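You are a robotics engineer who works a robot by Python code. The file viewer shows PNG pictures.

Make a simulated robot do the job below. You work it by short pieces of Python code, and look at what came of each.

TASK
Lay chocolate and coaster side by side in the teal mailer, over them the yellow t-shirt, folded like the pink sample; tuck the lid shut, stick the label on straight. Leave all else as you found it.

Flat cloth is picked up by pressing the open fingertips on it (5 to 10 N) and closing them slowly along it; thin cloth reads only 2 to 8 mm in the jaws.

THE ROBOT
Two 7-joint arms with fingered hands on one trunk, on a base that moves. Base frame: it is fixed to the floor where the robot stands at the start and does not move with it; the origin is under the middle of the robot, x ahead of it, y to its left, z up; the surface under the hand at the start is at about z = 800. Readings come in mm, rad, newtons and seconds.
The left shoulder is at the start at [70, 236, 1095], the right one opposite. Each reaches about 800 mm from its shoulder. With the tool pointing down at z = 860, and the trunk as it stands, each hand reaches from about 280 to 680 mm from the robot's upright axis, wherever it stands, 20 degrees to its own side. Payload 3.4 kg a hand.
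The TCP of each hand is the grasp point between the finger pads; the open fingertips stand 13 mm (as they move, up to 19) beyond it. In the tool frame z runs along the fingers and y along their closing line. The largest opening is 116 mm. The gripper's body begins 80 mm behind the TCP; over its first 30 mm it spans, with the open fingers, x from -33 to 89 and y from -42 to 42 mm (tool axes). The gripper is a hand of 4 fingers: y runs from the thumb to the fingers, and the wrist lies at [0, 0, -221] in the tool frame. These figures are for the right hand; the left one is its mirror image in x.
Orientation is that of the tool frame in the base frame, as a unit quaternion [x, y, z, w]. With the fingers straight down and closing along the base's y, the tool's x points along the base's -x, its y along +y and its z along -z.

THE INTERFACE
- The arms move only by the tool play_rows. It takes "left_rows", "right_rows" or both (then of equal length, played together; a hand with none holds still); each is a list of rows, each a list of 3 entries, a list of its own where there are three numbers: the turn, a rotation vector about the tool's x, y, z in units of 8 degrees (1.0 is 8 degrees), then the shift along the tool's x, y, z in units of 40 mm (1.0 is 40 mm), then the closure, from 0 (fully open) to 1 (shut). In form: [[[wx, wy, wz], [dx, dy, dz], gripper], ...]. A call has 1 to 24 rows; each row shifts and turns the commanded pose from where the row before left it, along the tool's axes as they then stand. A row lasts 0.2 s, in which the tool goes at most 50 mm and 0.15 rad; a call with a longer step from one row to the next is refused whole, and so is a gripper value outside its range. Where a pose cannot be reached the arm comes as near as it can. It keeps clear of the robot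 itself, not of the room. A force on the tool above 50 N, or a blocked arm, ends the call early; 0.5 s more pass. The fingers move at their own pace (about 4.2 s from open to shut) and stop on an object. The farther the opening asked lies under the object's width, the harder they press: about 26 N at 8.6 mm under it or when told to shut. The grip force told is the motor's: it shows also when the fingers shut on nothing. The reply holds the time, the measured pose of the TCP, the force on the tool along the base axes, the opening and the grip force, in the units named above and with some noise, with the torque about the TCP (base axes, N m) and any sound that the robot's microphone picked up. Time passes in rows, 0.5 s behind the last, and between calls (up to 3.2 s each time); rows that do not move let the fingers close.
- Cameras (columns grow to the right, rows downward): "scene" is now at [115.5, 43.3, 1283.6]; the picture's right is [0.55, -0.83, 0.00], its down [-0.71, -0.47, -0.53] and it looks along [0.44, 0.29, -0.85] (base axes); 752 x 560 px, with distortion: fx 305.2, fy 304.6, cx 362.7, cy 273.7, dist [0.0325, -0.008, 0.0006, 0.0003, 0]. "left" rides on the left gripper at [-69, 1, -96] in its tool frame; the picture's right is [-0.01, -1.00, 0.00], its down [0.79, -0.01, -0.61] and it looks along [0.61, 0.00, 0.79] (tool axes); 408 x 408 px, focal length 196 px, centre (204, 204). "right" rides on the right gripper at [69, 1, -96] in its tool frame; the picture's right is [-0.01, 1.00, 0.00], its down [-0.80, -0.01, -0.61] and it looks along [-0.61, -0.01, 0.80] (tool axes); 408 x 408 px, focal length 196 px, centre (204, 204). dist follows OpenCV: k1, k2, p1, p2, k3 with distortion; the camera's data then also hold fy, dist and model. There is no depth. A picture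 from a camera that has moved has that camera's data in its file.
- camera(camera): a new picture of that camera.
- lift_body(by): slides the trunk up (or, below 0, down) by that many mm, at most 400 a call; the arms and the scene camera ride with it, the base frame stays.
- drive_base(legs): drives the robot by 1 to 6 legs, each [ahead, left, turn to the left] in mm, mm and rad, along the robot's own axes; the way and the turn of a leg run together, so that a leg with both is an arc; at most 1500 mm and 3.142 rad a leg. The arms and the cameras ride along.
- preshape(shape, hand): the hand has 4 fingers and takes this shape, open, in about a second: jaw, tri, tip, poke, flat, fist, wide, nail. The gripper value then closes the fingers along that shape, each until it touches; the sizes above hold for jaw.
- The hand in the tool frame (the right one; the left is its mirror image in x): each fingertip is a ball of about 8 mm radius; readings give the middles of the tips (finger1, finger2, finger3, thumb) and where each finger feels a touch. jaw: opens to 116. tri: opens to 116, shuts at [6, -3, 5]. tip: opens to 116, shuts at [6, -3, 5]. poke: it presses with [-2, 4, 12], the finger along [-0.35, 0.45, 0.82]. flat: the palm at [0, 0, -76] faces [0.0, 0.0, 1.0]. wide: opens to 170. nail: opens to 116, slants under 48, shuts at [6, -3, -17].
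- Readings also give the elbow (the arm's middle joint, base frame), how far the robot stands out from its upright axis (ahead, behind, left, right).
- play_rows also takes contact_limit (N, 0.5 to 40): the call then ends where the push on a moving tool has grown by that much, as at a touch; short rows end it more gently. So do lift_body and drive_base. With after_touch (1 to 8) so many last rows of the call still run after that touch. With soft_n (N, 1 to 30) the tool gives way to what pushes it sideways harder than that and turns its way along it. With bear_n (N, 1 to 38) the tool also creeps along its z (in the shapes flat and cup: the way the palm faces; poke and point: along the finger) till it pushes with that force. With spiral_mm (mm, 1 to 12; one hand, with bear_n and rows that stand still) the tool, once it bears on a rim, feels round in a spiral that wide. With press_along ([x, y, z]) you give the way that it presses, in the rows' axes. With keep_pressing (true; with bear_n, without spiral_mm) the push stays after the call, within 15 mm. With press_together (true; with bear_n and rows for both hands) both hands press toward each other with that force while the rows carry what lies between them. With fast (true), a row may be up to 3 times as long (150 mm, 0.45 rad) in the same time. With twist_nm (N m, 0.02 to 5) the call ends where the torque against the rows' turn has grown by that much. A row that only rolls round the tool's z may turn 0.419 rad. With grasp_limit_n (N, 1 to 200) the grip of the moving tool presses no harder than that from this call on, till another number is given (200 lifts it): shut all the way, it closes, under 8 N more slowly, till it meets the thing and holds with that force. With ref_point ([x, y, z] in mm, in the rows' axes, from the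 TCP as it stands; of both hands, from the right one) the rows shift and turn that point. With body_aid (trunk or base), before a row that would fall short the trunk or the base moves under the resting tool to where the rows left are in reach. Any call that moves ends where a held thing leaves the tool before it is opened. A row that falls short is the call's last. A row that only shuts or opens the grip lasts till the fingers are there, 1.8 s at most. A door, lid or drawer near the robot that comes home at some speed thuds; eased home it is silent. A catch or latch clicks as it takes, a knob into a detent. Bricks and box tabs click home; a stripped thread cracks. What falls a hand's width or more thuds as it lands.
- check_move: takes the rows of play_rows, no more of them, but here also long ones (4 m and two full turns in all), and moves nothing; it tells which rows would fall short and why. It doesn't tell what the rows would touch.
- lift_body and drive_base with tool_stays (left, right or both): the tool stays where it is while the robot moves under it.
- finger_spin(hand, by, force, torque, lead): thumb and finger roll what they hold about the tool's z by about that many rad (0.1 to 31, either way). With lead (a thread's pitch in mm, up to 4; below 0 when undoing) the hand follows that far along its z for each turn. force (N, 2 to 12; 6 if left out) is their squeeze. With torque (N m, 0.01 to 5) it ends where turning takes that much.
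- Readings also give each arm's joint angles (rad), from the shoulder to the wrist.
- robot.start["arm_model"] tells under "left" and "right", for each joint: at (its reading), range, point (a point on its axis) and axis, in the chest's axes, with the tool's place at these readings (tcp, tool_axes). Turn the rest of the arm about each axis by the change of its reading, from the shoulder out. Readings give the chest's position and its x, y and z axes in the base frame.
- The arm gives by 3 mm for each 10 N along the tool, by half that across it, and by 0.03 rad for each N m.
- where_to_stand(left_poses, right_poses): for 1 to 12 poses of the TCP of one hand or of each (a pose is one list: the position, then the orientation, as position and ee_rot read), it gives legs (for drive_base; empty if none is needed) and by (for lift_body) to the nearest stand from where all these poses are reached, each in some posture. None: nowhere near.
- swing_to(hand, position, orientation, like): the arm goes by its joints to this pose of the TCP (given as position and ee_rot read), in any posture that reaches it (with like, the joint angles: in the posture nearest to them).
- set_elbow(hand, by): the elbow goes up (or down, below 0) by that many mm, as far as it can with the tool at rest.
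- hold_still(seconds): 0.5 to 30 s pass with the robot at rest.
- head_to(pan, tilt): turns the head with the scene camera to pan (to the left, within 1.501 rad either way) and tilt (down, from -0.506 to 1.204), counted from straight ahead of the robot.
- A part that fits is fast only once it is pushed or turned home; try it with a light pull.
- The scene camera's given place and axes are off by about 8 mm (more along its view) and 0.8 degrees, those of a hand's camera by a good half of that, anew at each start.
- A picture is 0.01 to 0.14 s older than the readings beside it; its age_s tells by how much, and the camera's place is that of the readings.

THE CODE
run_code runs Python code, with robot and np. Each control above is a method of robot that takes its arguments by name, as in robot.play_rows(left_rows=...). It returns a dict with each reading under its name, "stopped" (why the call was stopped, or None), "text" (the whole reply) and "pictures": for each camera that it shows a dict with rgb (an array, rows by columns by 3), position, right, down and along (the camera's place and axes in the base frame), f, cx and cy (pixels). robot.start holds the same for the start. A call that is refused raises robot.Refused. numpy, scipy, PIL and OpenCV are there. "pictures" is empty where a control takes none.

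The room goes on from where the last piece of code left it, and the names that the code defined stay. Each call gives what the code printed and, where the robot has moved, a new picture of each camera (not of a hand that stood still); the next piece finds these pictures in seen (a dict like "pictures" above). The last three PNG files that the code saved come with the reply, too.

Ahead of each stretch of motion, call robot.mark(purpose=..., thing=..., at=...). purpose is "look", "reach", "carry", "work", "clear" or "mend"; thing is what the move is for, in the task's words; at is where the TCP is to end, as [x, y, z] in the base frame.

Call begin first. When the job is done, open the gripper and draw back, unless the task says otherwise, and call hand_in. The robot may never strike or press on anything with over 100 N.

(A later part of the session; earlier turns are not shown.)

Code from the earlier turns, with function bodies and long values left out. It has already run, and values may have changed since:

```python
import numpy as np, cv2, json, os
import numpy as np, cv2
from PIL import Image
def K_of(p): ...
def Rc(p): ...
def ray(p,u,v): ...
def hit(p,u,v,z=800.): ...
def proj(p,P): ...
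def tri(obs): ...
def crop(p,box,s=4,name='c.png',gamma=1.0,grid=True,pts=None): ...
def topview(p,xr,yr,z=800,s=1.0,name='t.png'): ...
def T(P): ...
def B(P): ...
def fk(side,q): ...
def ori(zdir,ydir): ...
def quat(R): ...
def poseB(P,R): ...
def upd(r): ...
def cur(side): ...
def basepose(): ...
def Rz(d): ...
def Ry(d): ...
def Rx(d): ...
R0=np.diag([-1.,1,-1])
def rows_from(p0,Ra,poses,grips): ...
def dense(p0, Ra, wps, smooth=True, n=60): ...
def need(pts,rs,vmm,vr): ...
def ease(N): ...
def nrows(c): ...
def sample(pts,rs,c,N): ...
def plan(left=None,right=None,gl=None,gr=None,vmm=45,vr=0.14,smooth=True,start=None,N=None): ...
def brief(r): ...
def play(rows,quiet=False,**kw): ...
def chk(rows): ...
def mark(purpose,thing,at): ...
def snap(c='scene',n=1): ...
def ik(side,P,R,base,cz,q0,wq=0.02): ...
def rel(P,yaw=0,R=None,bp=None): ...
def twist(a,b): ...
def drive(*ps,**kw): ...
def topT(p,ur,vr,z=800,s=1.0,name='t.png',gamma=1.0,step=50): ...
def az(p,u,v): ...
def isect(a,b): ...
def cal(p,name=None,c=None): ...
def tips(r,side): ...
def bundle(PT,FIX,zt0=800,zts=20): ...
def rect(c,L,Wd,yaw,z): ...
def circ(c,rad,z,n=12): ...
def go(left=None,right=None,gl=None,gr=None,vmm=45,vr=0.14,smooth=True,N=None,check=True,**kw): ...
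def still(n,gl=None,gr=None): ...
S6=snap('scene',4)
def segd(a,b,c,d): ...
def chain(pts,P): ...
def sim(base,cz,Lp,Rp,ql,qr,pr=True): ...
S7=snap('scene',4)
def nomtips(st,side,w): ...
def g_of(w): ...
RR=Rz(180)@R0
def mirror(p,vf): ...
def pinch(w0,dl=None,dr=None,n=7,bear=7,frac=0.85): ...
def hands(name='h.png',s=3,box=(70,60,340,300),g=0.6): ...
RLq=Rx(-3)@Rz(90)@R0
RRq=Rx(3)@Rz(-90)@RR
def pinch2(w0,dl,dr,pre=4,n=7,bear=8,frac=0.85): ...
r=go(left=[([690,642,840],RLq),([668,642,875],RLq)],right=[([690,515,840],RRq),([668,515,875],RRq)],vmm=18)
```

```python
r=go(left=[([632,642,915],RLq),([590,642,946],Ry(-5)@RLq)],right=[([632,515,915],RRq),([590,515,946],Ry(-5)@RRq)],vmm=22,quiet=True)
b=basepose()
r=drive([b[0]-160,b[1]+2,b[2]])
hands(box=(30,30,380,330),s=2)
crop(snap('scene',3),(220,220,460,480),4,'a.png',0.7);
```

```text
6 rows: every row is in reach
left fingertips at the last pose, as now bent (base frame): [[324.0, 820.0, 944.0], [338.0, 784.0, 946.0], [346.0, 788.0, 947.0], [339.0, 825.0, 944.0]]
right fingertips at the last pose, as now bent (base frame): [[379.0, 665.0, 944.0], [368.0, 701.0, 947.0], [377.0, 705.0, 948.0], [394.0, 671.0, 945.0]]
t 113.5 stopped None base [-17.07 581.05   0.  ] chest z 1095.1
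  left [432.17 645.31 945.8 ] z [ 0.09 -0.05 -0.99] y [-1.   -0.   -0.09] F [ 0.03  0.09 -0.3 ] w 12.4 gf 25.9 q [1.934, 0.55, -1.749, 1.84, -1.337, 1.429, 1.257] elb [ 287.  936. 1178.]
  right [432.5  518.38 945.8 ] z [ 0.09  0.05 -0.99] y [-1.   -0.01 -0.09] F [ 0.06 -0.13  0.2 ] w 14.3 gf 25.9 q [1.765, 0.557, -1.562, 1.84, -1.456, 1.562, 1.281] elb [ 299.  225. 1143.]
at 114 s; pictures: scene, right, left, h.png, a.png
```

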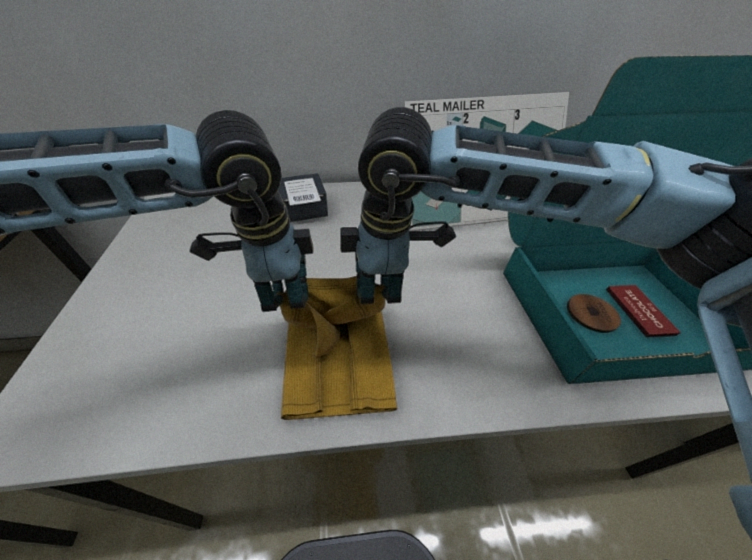

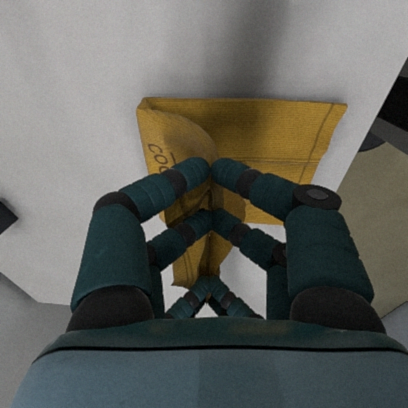

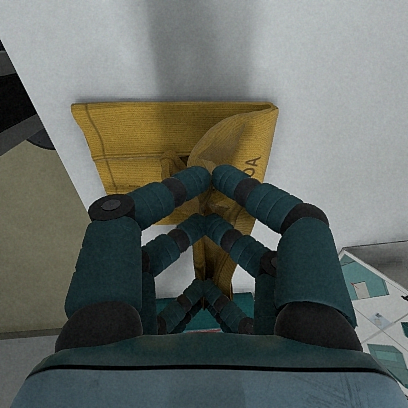

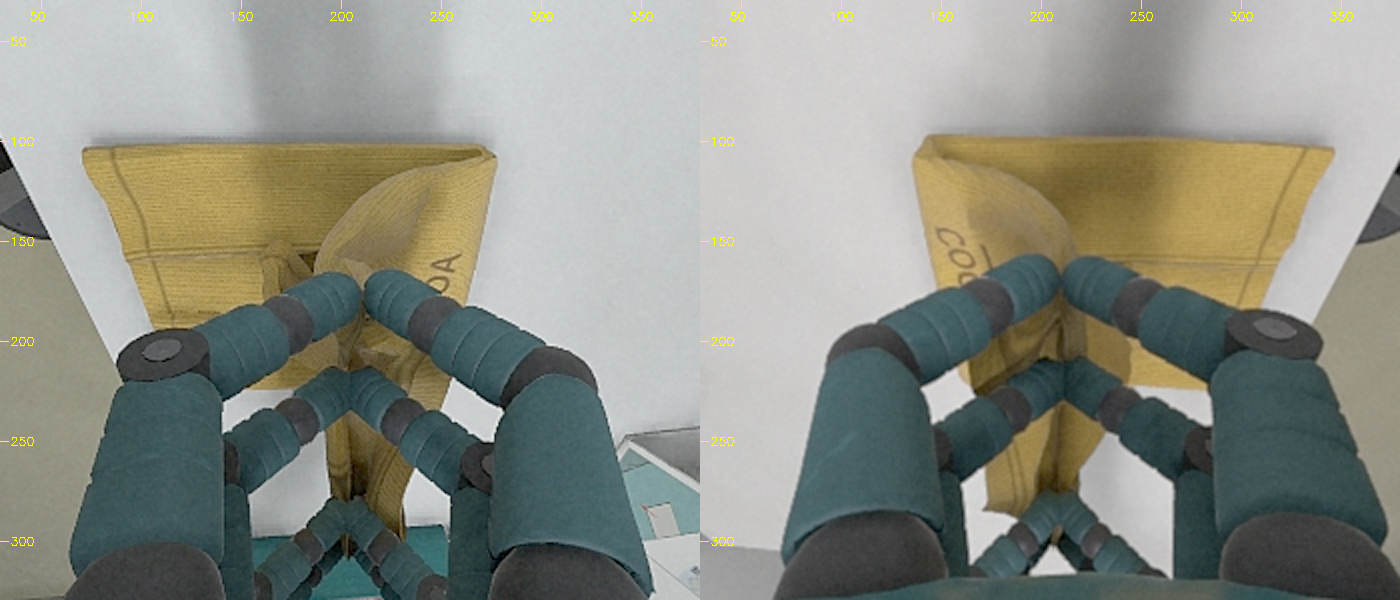

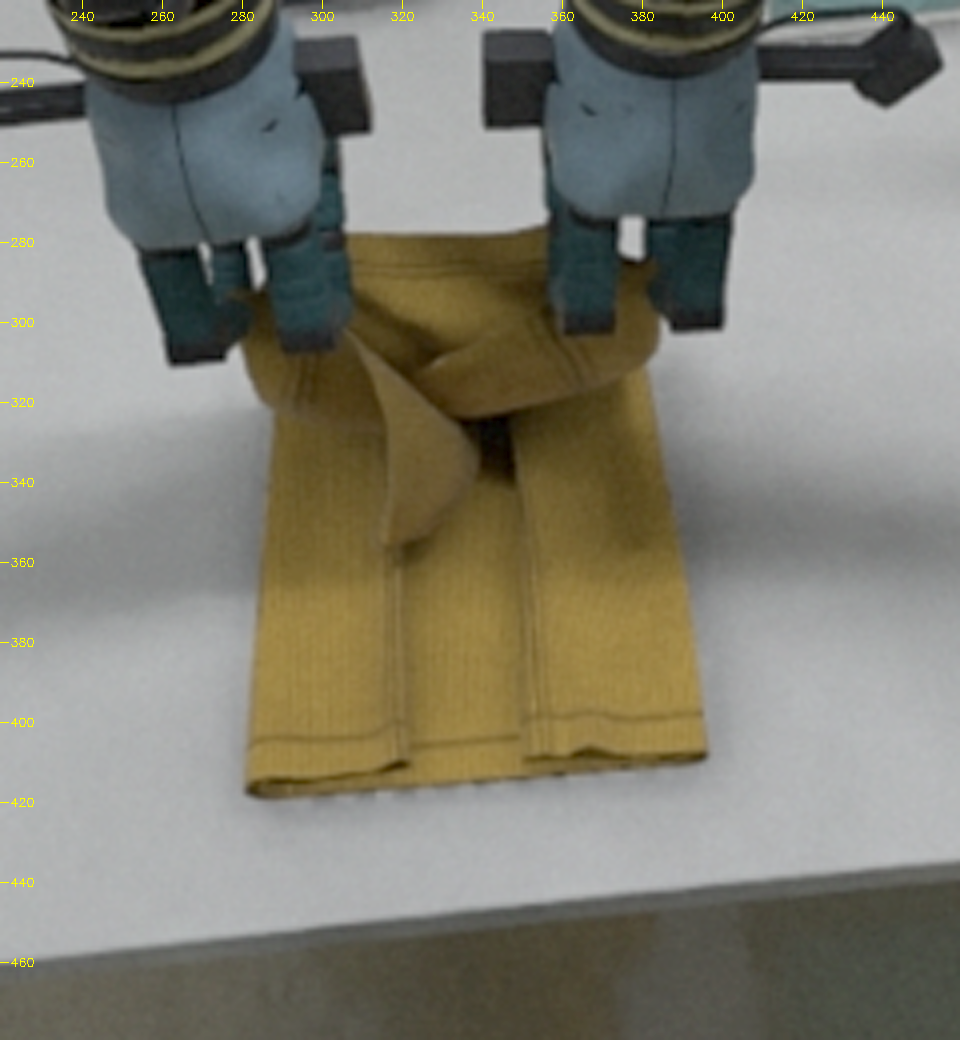

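```python
L17=snap('left',4); R17=snap('right',4); S17=snap('scene',4)
crop(L17,(110,100,290,260),7,'a.png',0.6)
crop(R17,(130,100,310,280),6,'b.png',0.6)
for uv in ((163,155),(170,150),(162,185)):
    print(uv,[T(x) if i==0 else x for i,x in enumerate(tri([(cal(S17),315.5,356),(cal(L17),*uv)]))])
print(T(hit(cal(L17),272,102,806)),T(hit(cal(R17),143,98,806)),T(hit(cal(L17),71,104,804)),T(hit(cal(R17),346,104,804)))
```

```text
(163, 155) [array([394.12, 619.94, 823.93]), [1.547553906627704, 1.5475539066276933]]
(170, 150) [array([401.34, 620.85, 811.8 ]), [1.0613605829099313, 1.0613605829100656]]
(162, 185) [array([386.05, 609.49, 855.82]), [9.949679550981495, 9.949679550981626]]
[517.49 673.89 806.  ] [518.59 491.79 806.  ] [301.74 671.08 804.  ] [300.68 494.41 804.  ]
at 114 s; pictures: a.png, b.png
```

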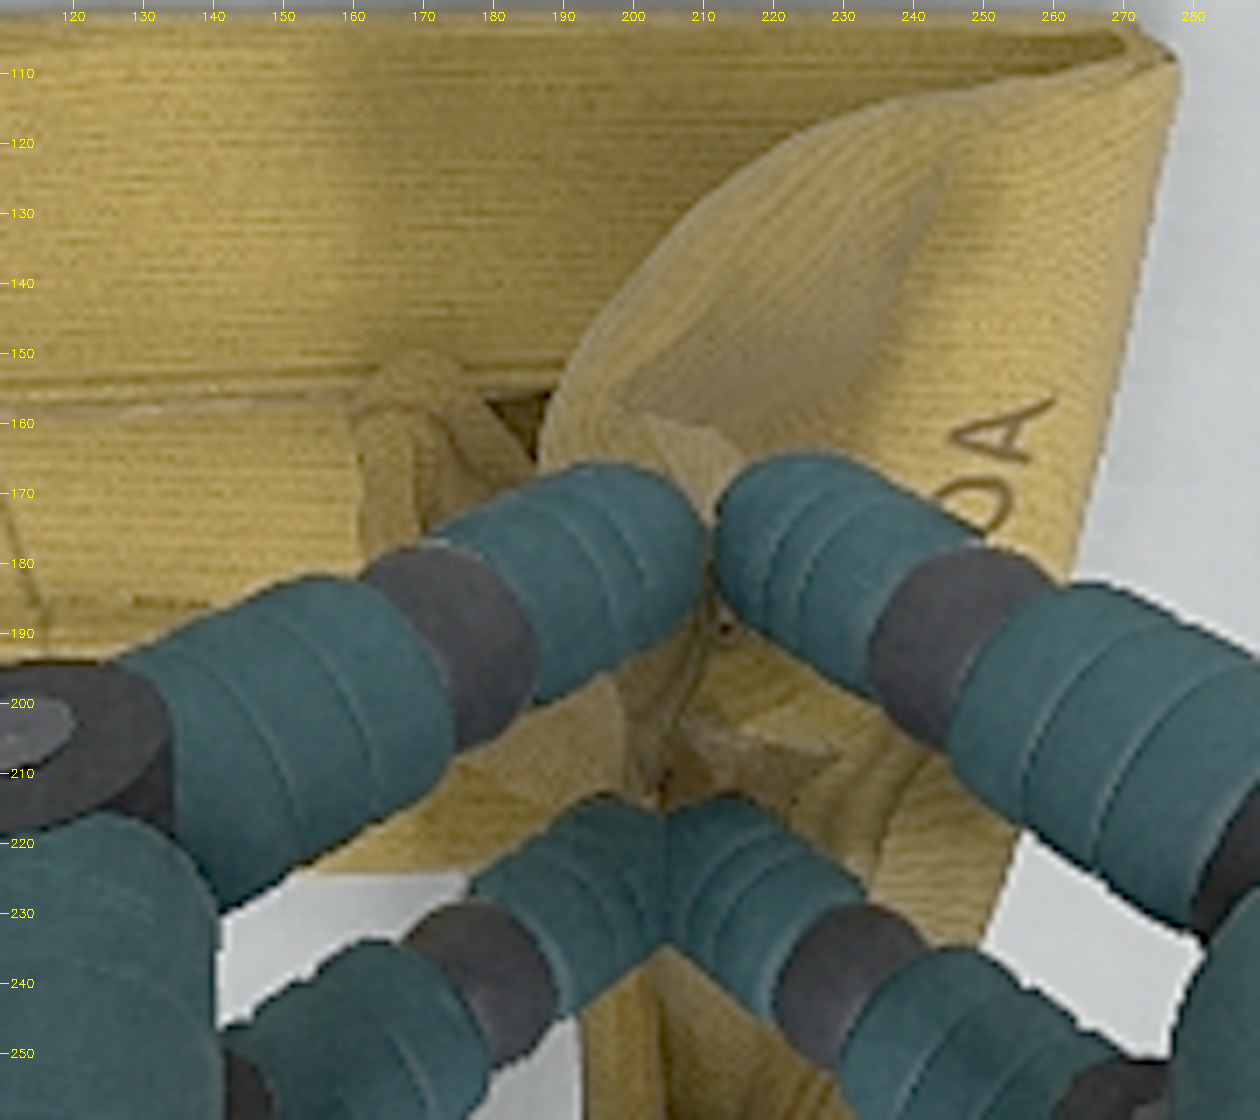

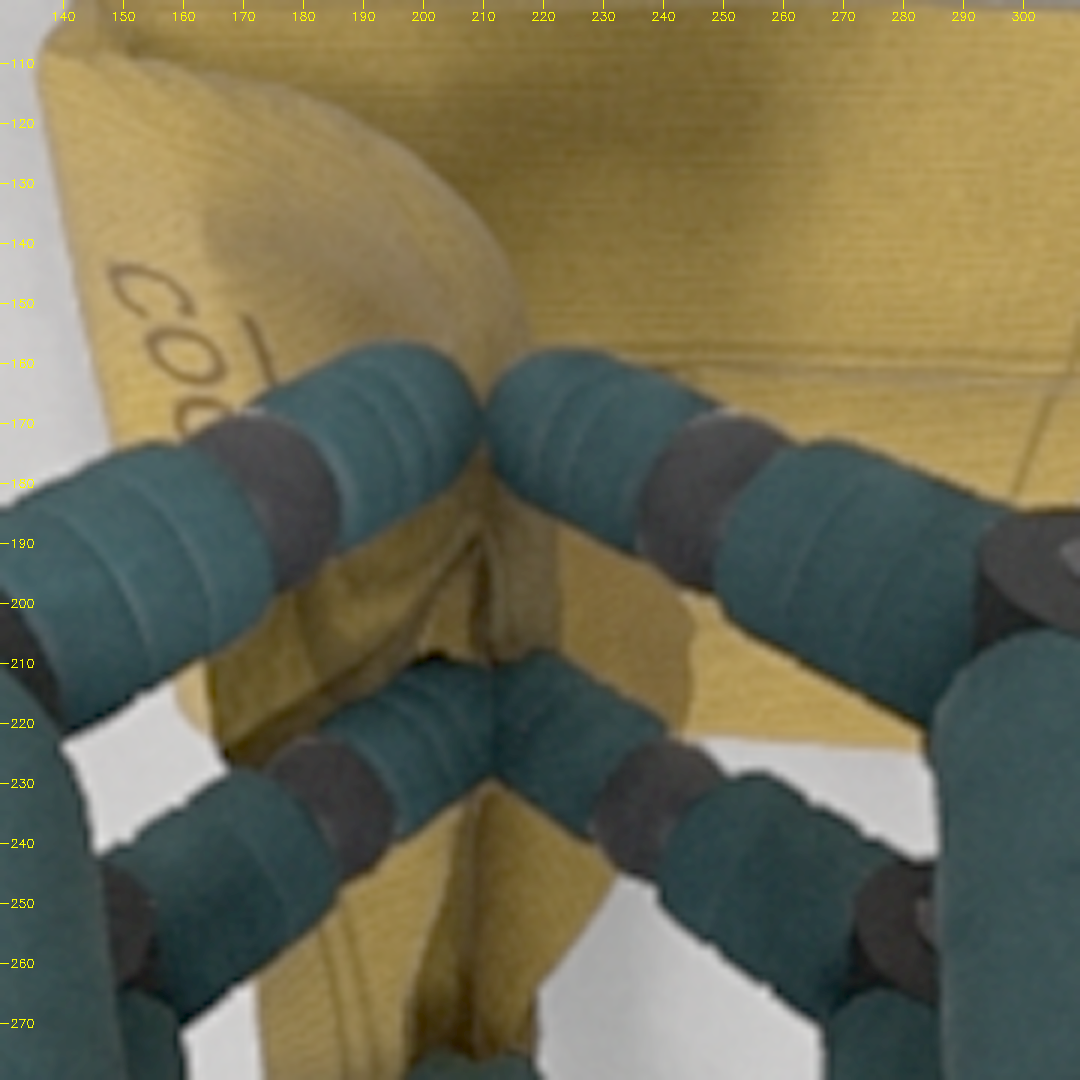

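```python
r=go(left=[([385,647,916],Ry(-10)@RLq),([347,646,872],Ry(-16)@RLq),([324,646,836],Ry(-20)@RLq)],right=[([385,520,916],Ry(-10)@RRq),([347,519,872],Ry(-16)@RRq),([324,519,836],Ry(-20)@RRq)],vmm=18)
hands(box=(30,30,380,330),s=2)
S18=snap('scene',3)
crop(S18,(240,260,460,460),5,'a.png',0.7);
L18=snap('left',3); R18=snap('right',3)
a=topT(cal(L18),(260,540),(460,700),z=806,s=3,name='b.png',gamma=0.7,step=20)
b=topT(cal(R18),(260,540),(460,700),z=806,s=3,name='c.png',gamma=0.7,step=20)
Image.fromarray(np.hstack([np.array(Image.open('b.png')),np.array(Image.open('c.png'))])).save('b.png'); os.remove('c.png')
```

```text
11 rows: every row is in reach
left fingertips at the last pose, as now bent (base frame): [[74.0, 734.0, 834.0], [86.0, 698.0, 834.0], [94.0, 701.0, 838.0], [88.0, 739.0, 837.0]]
right fingertips at the last pose, as now bent (base frame): [[128.0, 578.0, 833.0], [116.0, 615.0, 836.0], [125.0, 618.0, 839.0], [142.0, 584.0, 838.0]]
t 117.1 stopped None base [-17.07 581.05   0.  ] chest z 1095.8
  left [323.96 645.84 836.1 ] z [ 0.34 -0.05 -0.94] y [-0.94 -0.   -0.34] F [-1.21  1.08  1.4 ] w 12.4 gf 25.9 q [1.847, 0.555, -1.993, 2.436, -1.993, 1.279, 1.95] elb [ 294.  938. 1152.]
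  right [323.01 519.17 836.4 ] z [ 0.34  0.05 -0.94] y [-0.94  0.   -0.34] F [1.08 0.35 0.6 ] w 14.3 gf 25.7 q [1.62, 0.606, -1.813, 2.431, -2.059, 1.447, 1.883] elb [ 297.  211. 1101.]
   > left joints allow a turn about the tool's z of: [5.411, -1.222]
   > right joints allow a turn about the tool's z of: [1.222, -5.411]
at 125 s; pictures: scene, right, left, h.png, a.png, b.png
```

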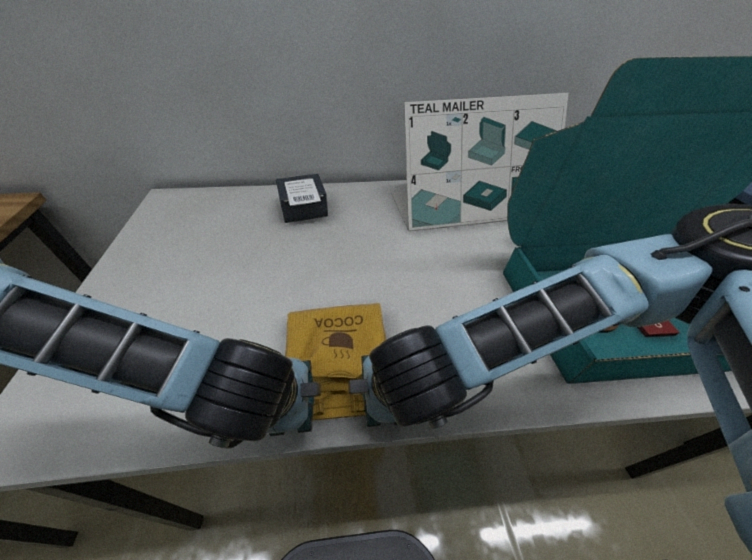

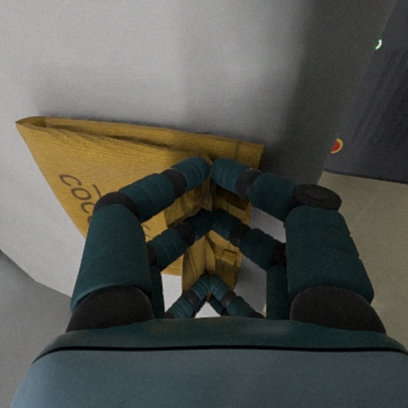

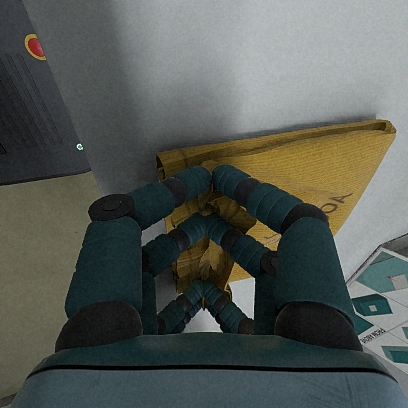

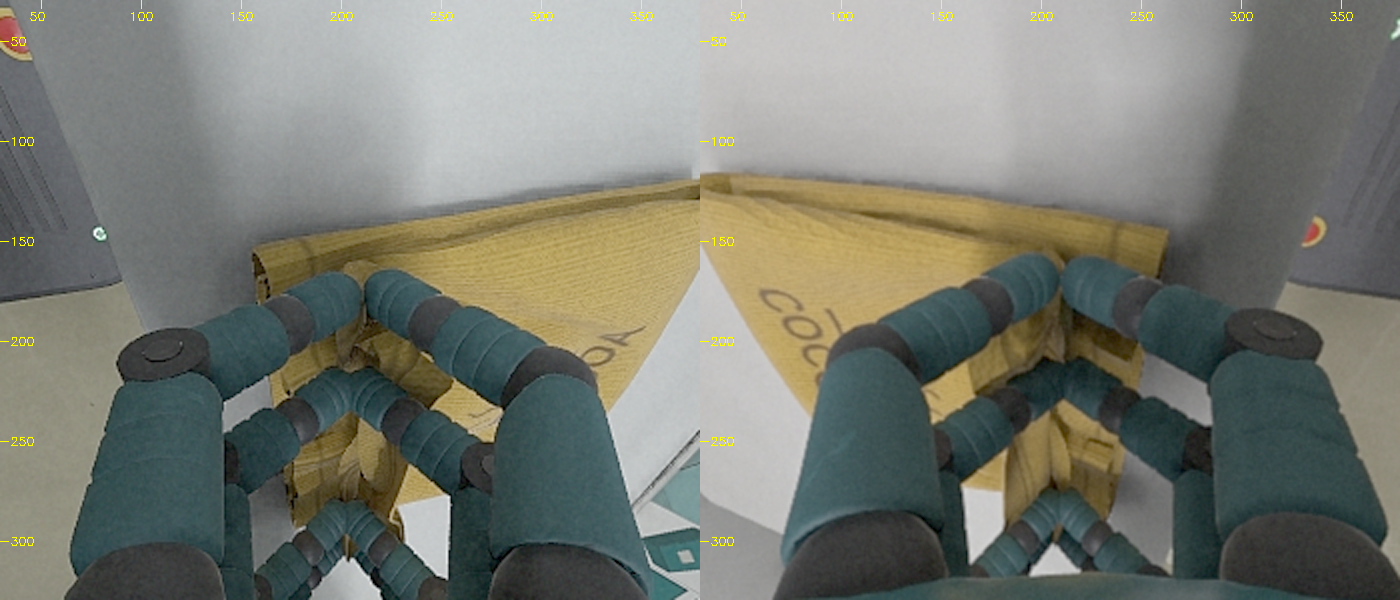

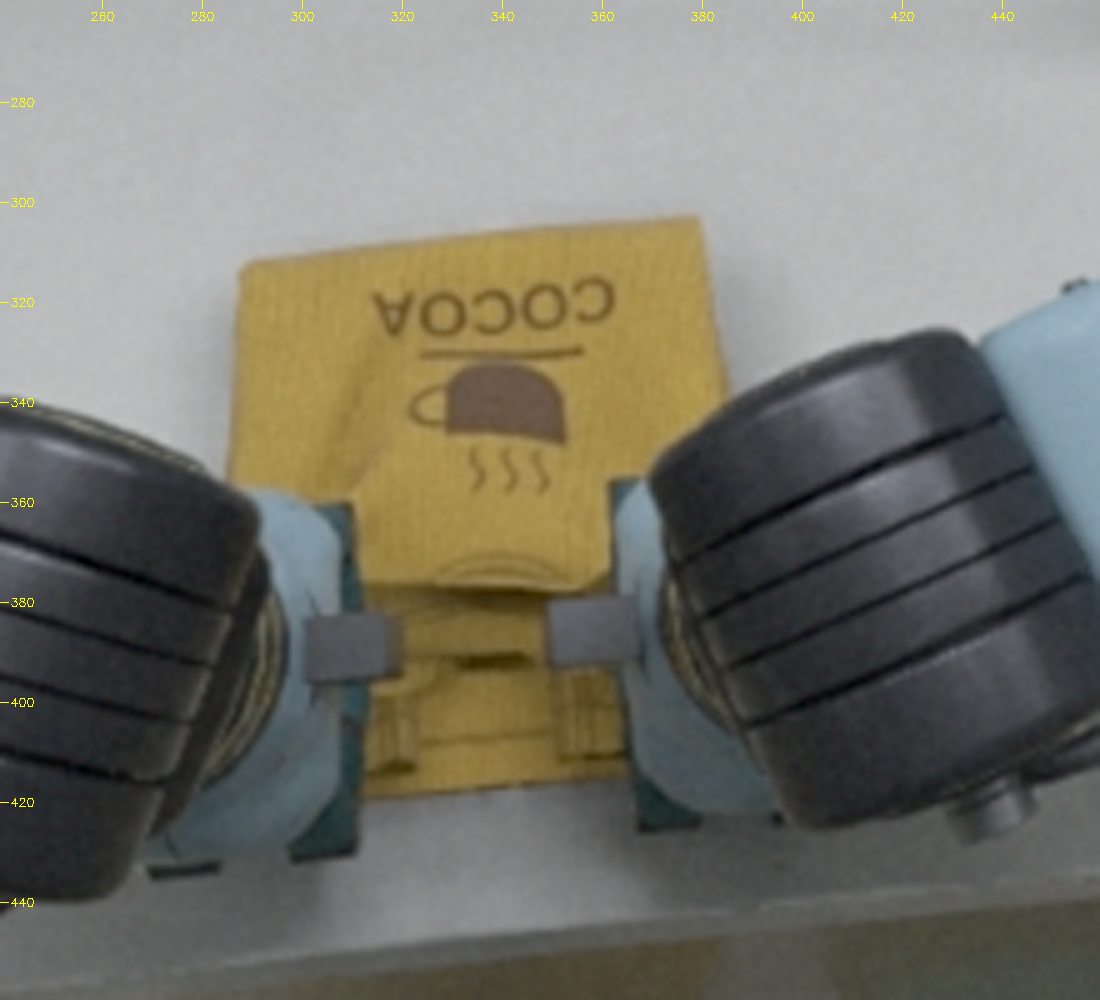

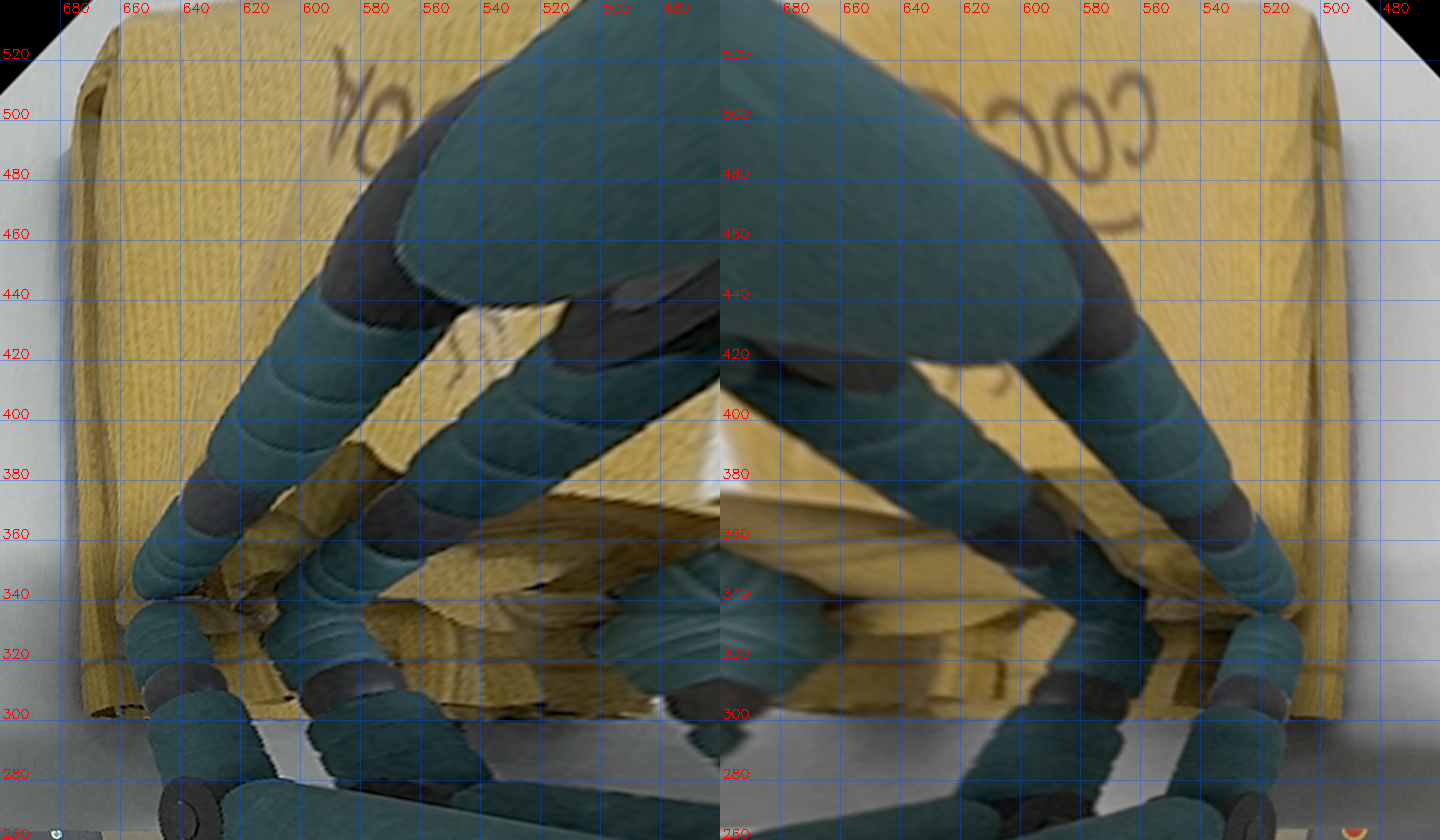

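```python
r=go(left=[([316,646,829],Ry(-16)@RLq)],right=[([316,519,829],Ry(-16)@RRq)],vmm=8,vr=0.05,quiet=True)
mark("clear","yellow t-shirt",[304,519,831])
r=go(left=[([304,646,830],Ry(-11)@RLq)],right=[([304,519,830],Ry(-11)@RRq)],gl=[g_of(6),g_of(30)],gr=[g_of(6),g_of(30)],N=6)
hands(box=(70,100,340,330),s=3)
crop(snap('scene',2),(240,280,460,460),5,'a.png',0.7);
```

```text
2 rows: every row is in reach
left fingertips at the last pose, as now bent (base frame): [[66.0, 731.0, 827.0], [79.0, 695.0, 828.0], [87.0, 698.0, 830.0], [80.0, 736.0, 829.0]]
right fingertips at the last pose, as now bent (base frame): [[122.0, 576.0, 826.0], [109.0, 612.0, 829.0], [118.0, 615.0, 831.0], [136.0, 581.0, 829.0]]
6 rows: every row is in reach
left fingertips at the last pose, as now bent (base frame): [[54.0, 728.0, 828.0], [67.0, 692.0, 829.0], [75.0, 695.0, 831.0], [69.0, 733.0, 829.0]]
right fingertips at the last pose, as now bent (base frame): [[110.0, 572.0, 828.0], [97.0, 608.0, 830.0], [107.0, 611.0, 832.0], [124.0, 577.0, 830.0]]
t 132.0 stopped None base [-17.07 581.05   0.  ] chest z 1094.3
  left [303.95 646.39 829.8 ] z [ 0.19 -0.05 -0.98] y [-0.98  0.   -0.19] F [-0.39  0.67  0.3 ] w 30.1 gf 0.1 q [1.831, 0.576, -1.965, 2.4, -1.817, 1.243, 1.841] elb [ 291.  943. 1147.]
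  right [303.85 519.74 830.  ] z [ 0.19  0.05 -0.98] y [-0.98  0.   -0.19] F [0.29 0.21 0.2 ] w 30.1 gf 0.0 q [1.613, 0.614, -1.789, 2.393, -1.894, 1.41, 1.819] elb [ 296.  210. 1098.]
   > left joints allow a turn about the tool's z of: [4.887, -1.222]
   > right joints allow a turn about the tool's z of: [1.222, -4.887]
at 132 s; pictures: scene, right, left, h.png, a.png
```

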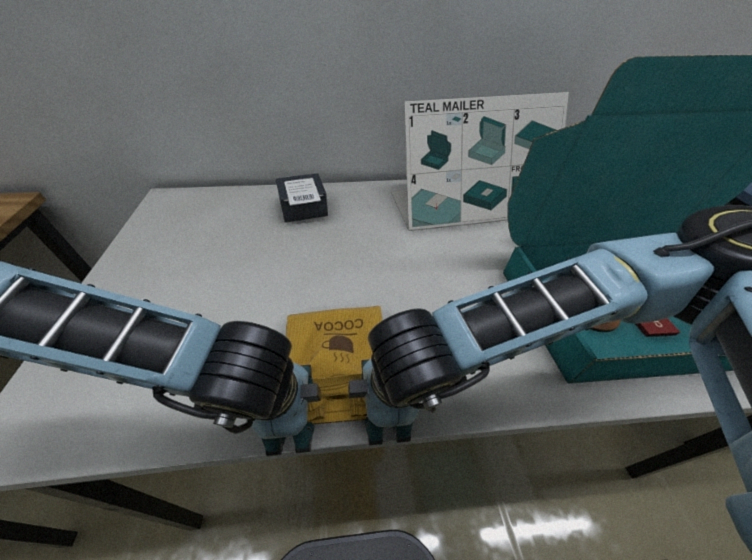

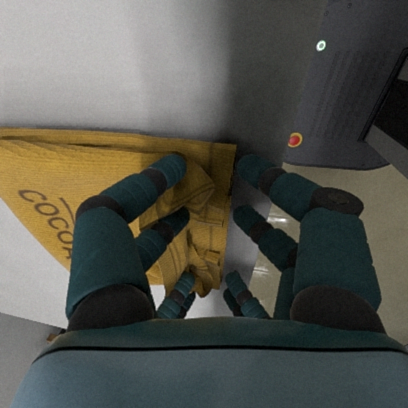

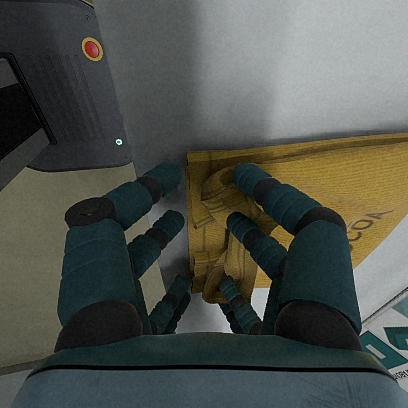

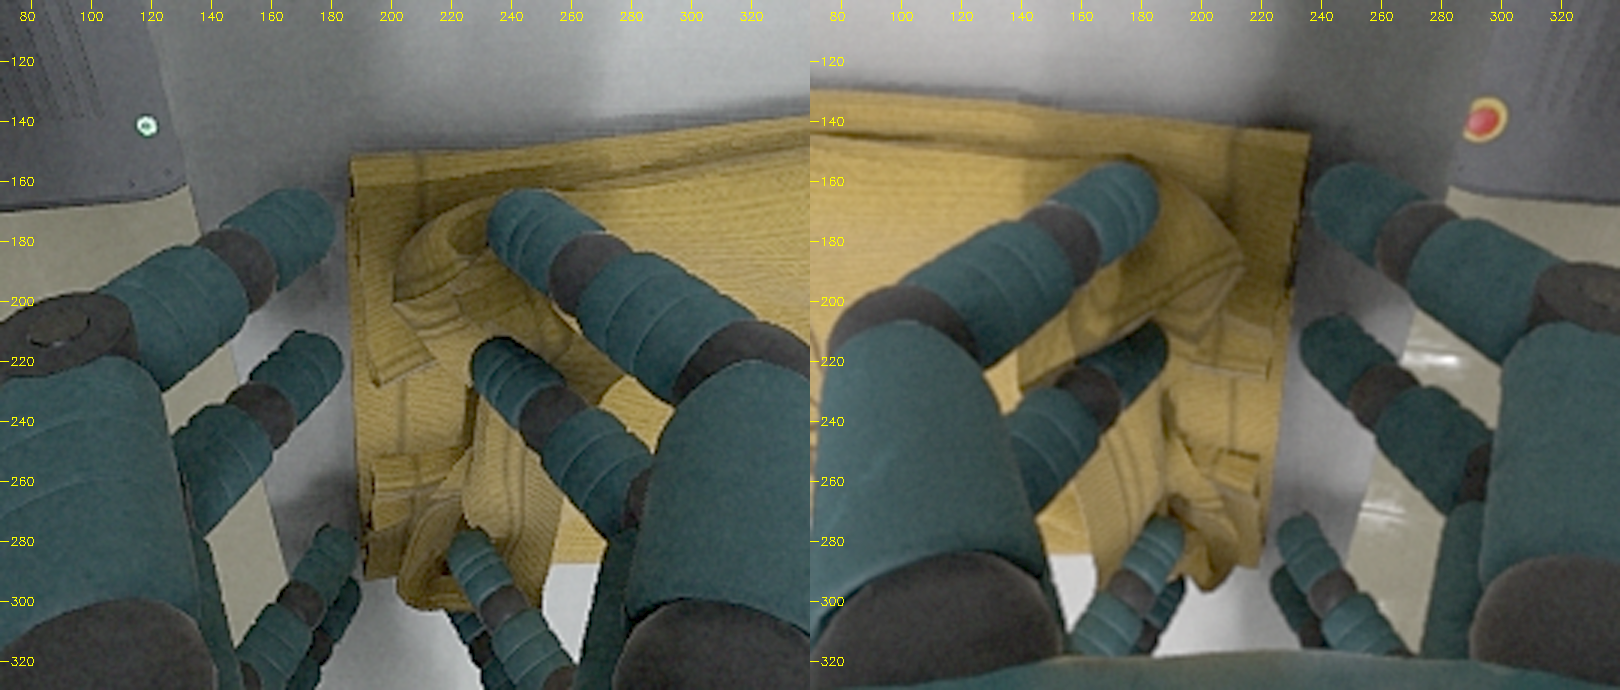

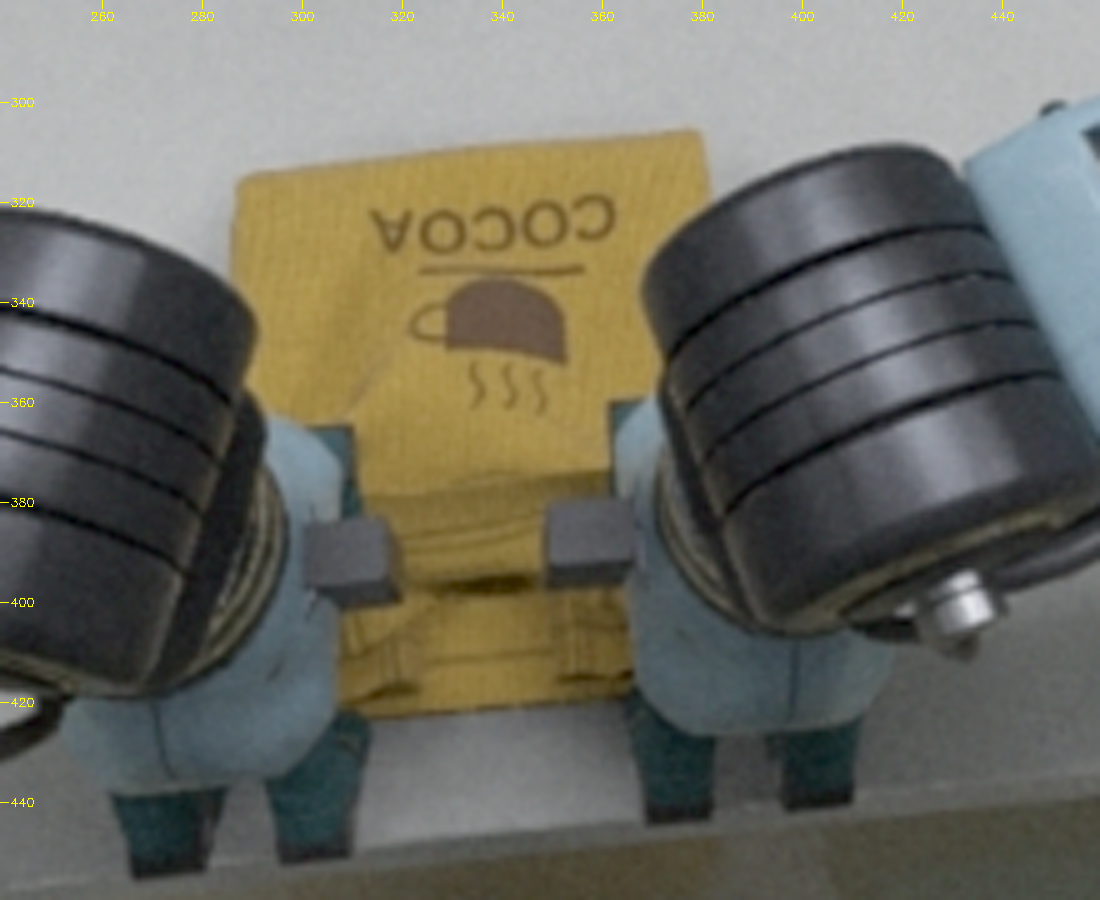

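```python
mark("clear","yellow t-shirt",[370,450,900])
r=go(left=[([306,648,865],Ry(-6)@RLq),([330,680,895],Rz(60)@R0),([375,730,900],R0)],right=[([306,517,865],Ry(-6)@RRq),([330,485,895],Rz(-60)@RR),([375,435,900],RR)],vmm=25,vr=0.148)
S19=snap('scene',4); L19=snap('left',3); R19=snap('right',3)
topT(cal(S19),(250,560),(440,730),z=810,s=3.5,name='a.png',gamma=0.8,step=20);
a=crop(L19,(190,0,408,260),4,'b.png',0.6); b=crop(R19,(0,0,218,260),4,'b.png',0.6); Image.fromarray(np.hstack([a,b])).save('b.png')
```

```text
14 rows: every row is in reach
left fingertips at the last pose, as now bent (base frame): [[113.0, 842.0, 895.0], [77.0, 829.0, 896.0], [93.0, 786.0, 896.0], [129.0, 799.0, 895.0]]
right fingertips at the last pose, as now bent (base frame): [[230.0, 521.0, 895.0], [194.0, 508.0, 895.0], [179.0, 552.0, 896.0], [214.0, 564.0, 895.0]]
t 135.5 stopped None base [-17.07 581.05   0.  ] chest z 1094.9
  left [375.25 730.63 899.6 ] z [ 0. -0. -1.] y [-0.  1. -0.] F [-0.58 -0.43 -0.8 ] w 30.2 gf 0.0 q [1.871, 0.866, -1.798, 2.133, -1.41, 1.468, -0.333] elb [ 245. 1007. 1147.]
  right [375.14 434.73 899.3 ] z [-0.01 -0.   -1.  ] y [-0. -1.  0.] F [-0.75  0.27  0.1 ] w 30.2 gf 0.1 q [1.682, 0.869, -1.599, 2.126, -1.477, 1.581, -0.307] elb [ 254.  155. 1116.]
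   > left joints allow a turn about the tool's z of: [2.618, -3.316]
   > right joints allow a turn about the tool's z of: [3.316, -2.618]
at 135 s; pictures: scene, right, left, a.png, b.png
```

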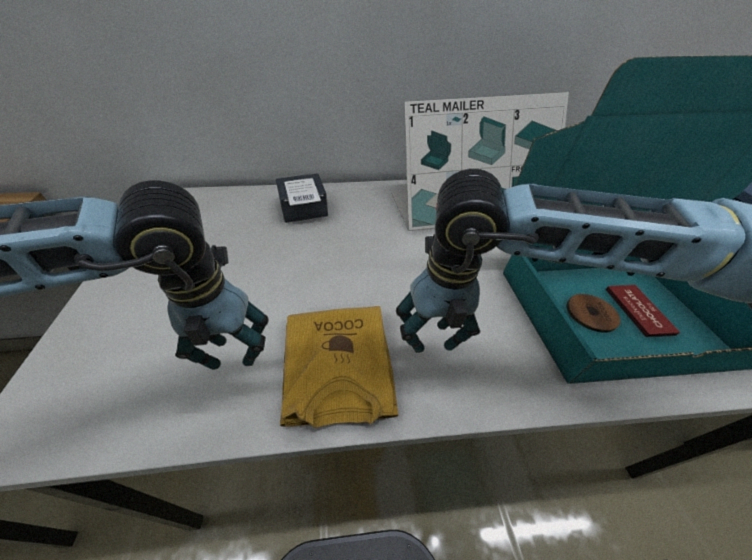

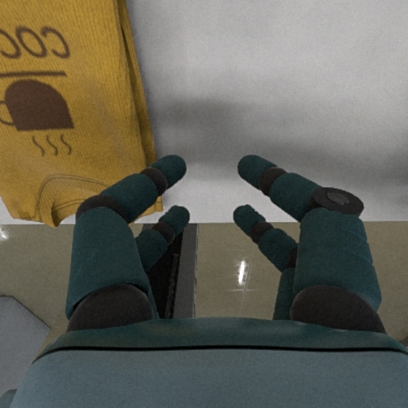

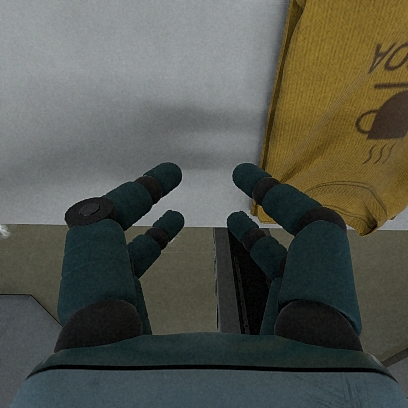

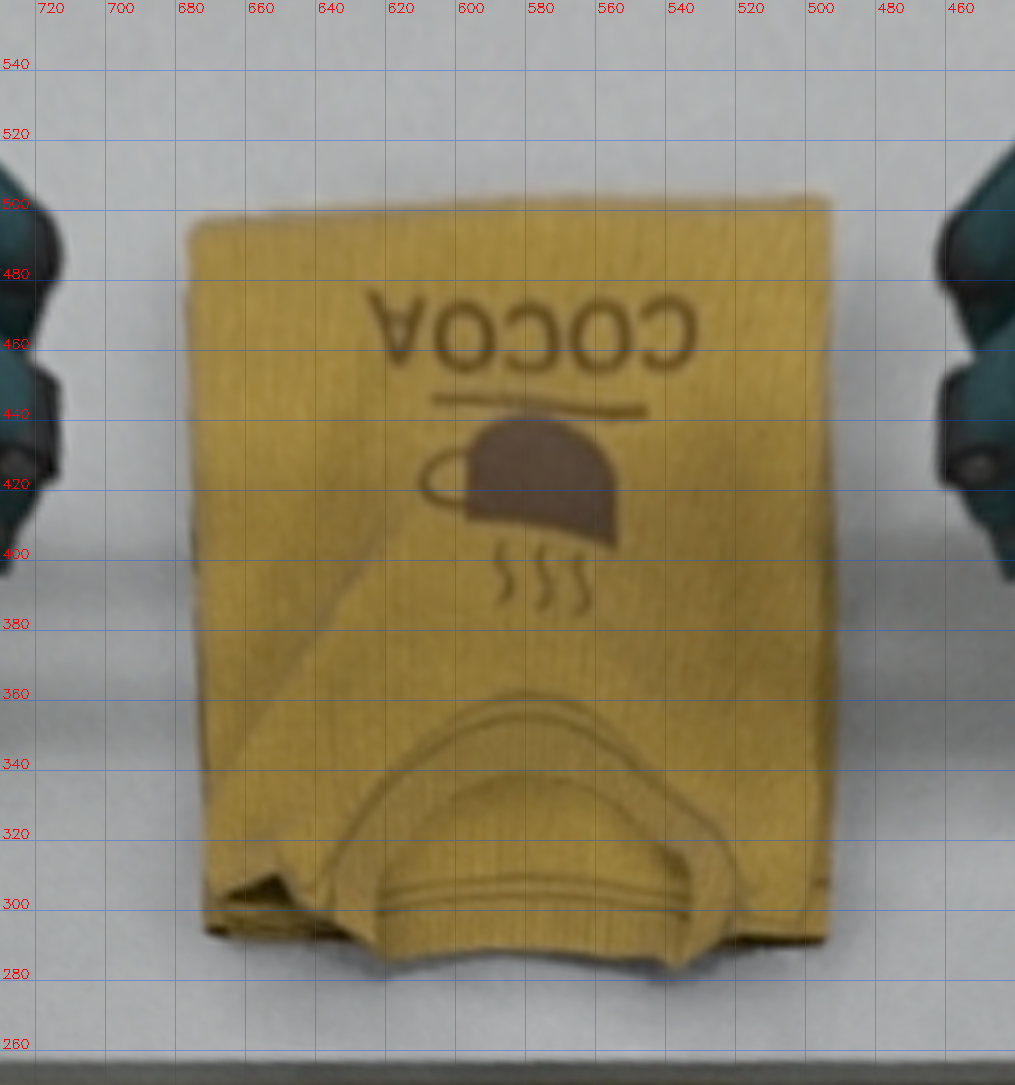

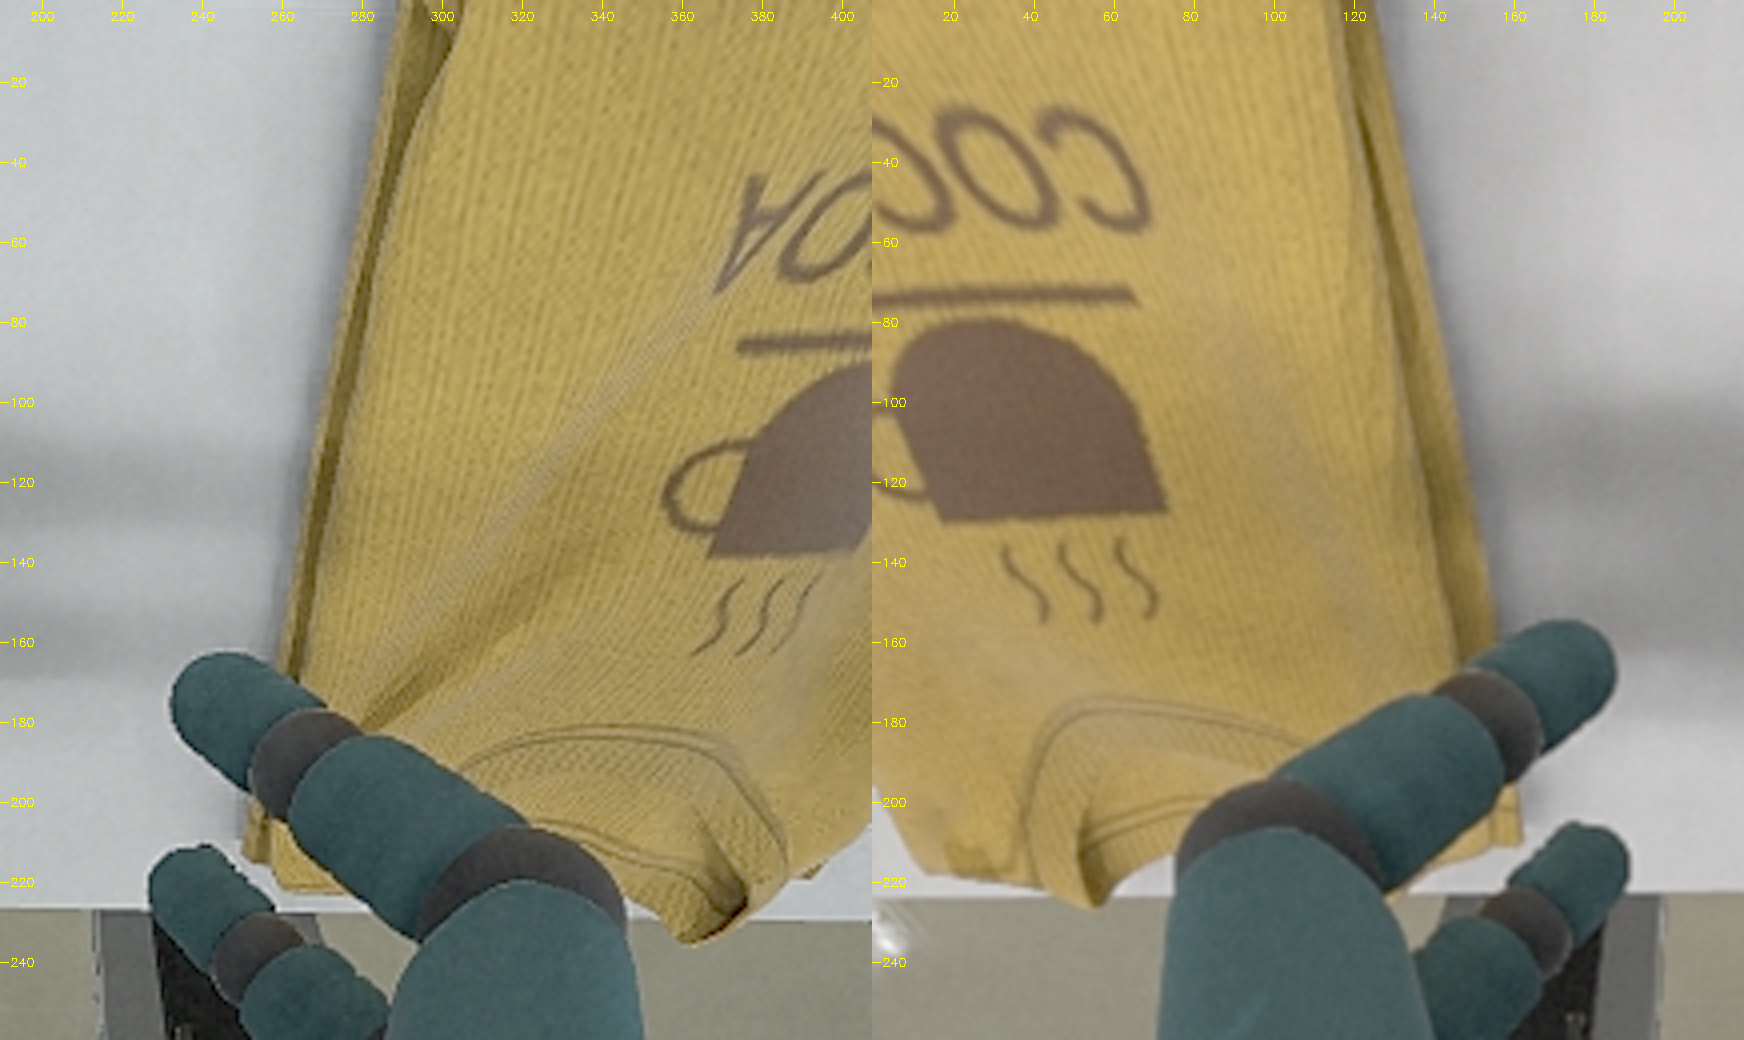

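```python
crop(S6,(200,55,560,280),4,'a.png',0.55)
crop(S19,(480,45,752,270),5,'b.png',0.55)
crop(S7,(200,55,560,280),4,'c.png',0.55);
```

```text
at 135 s; pictures: a.png, b.png, c.png
```

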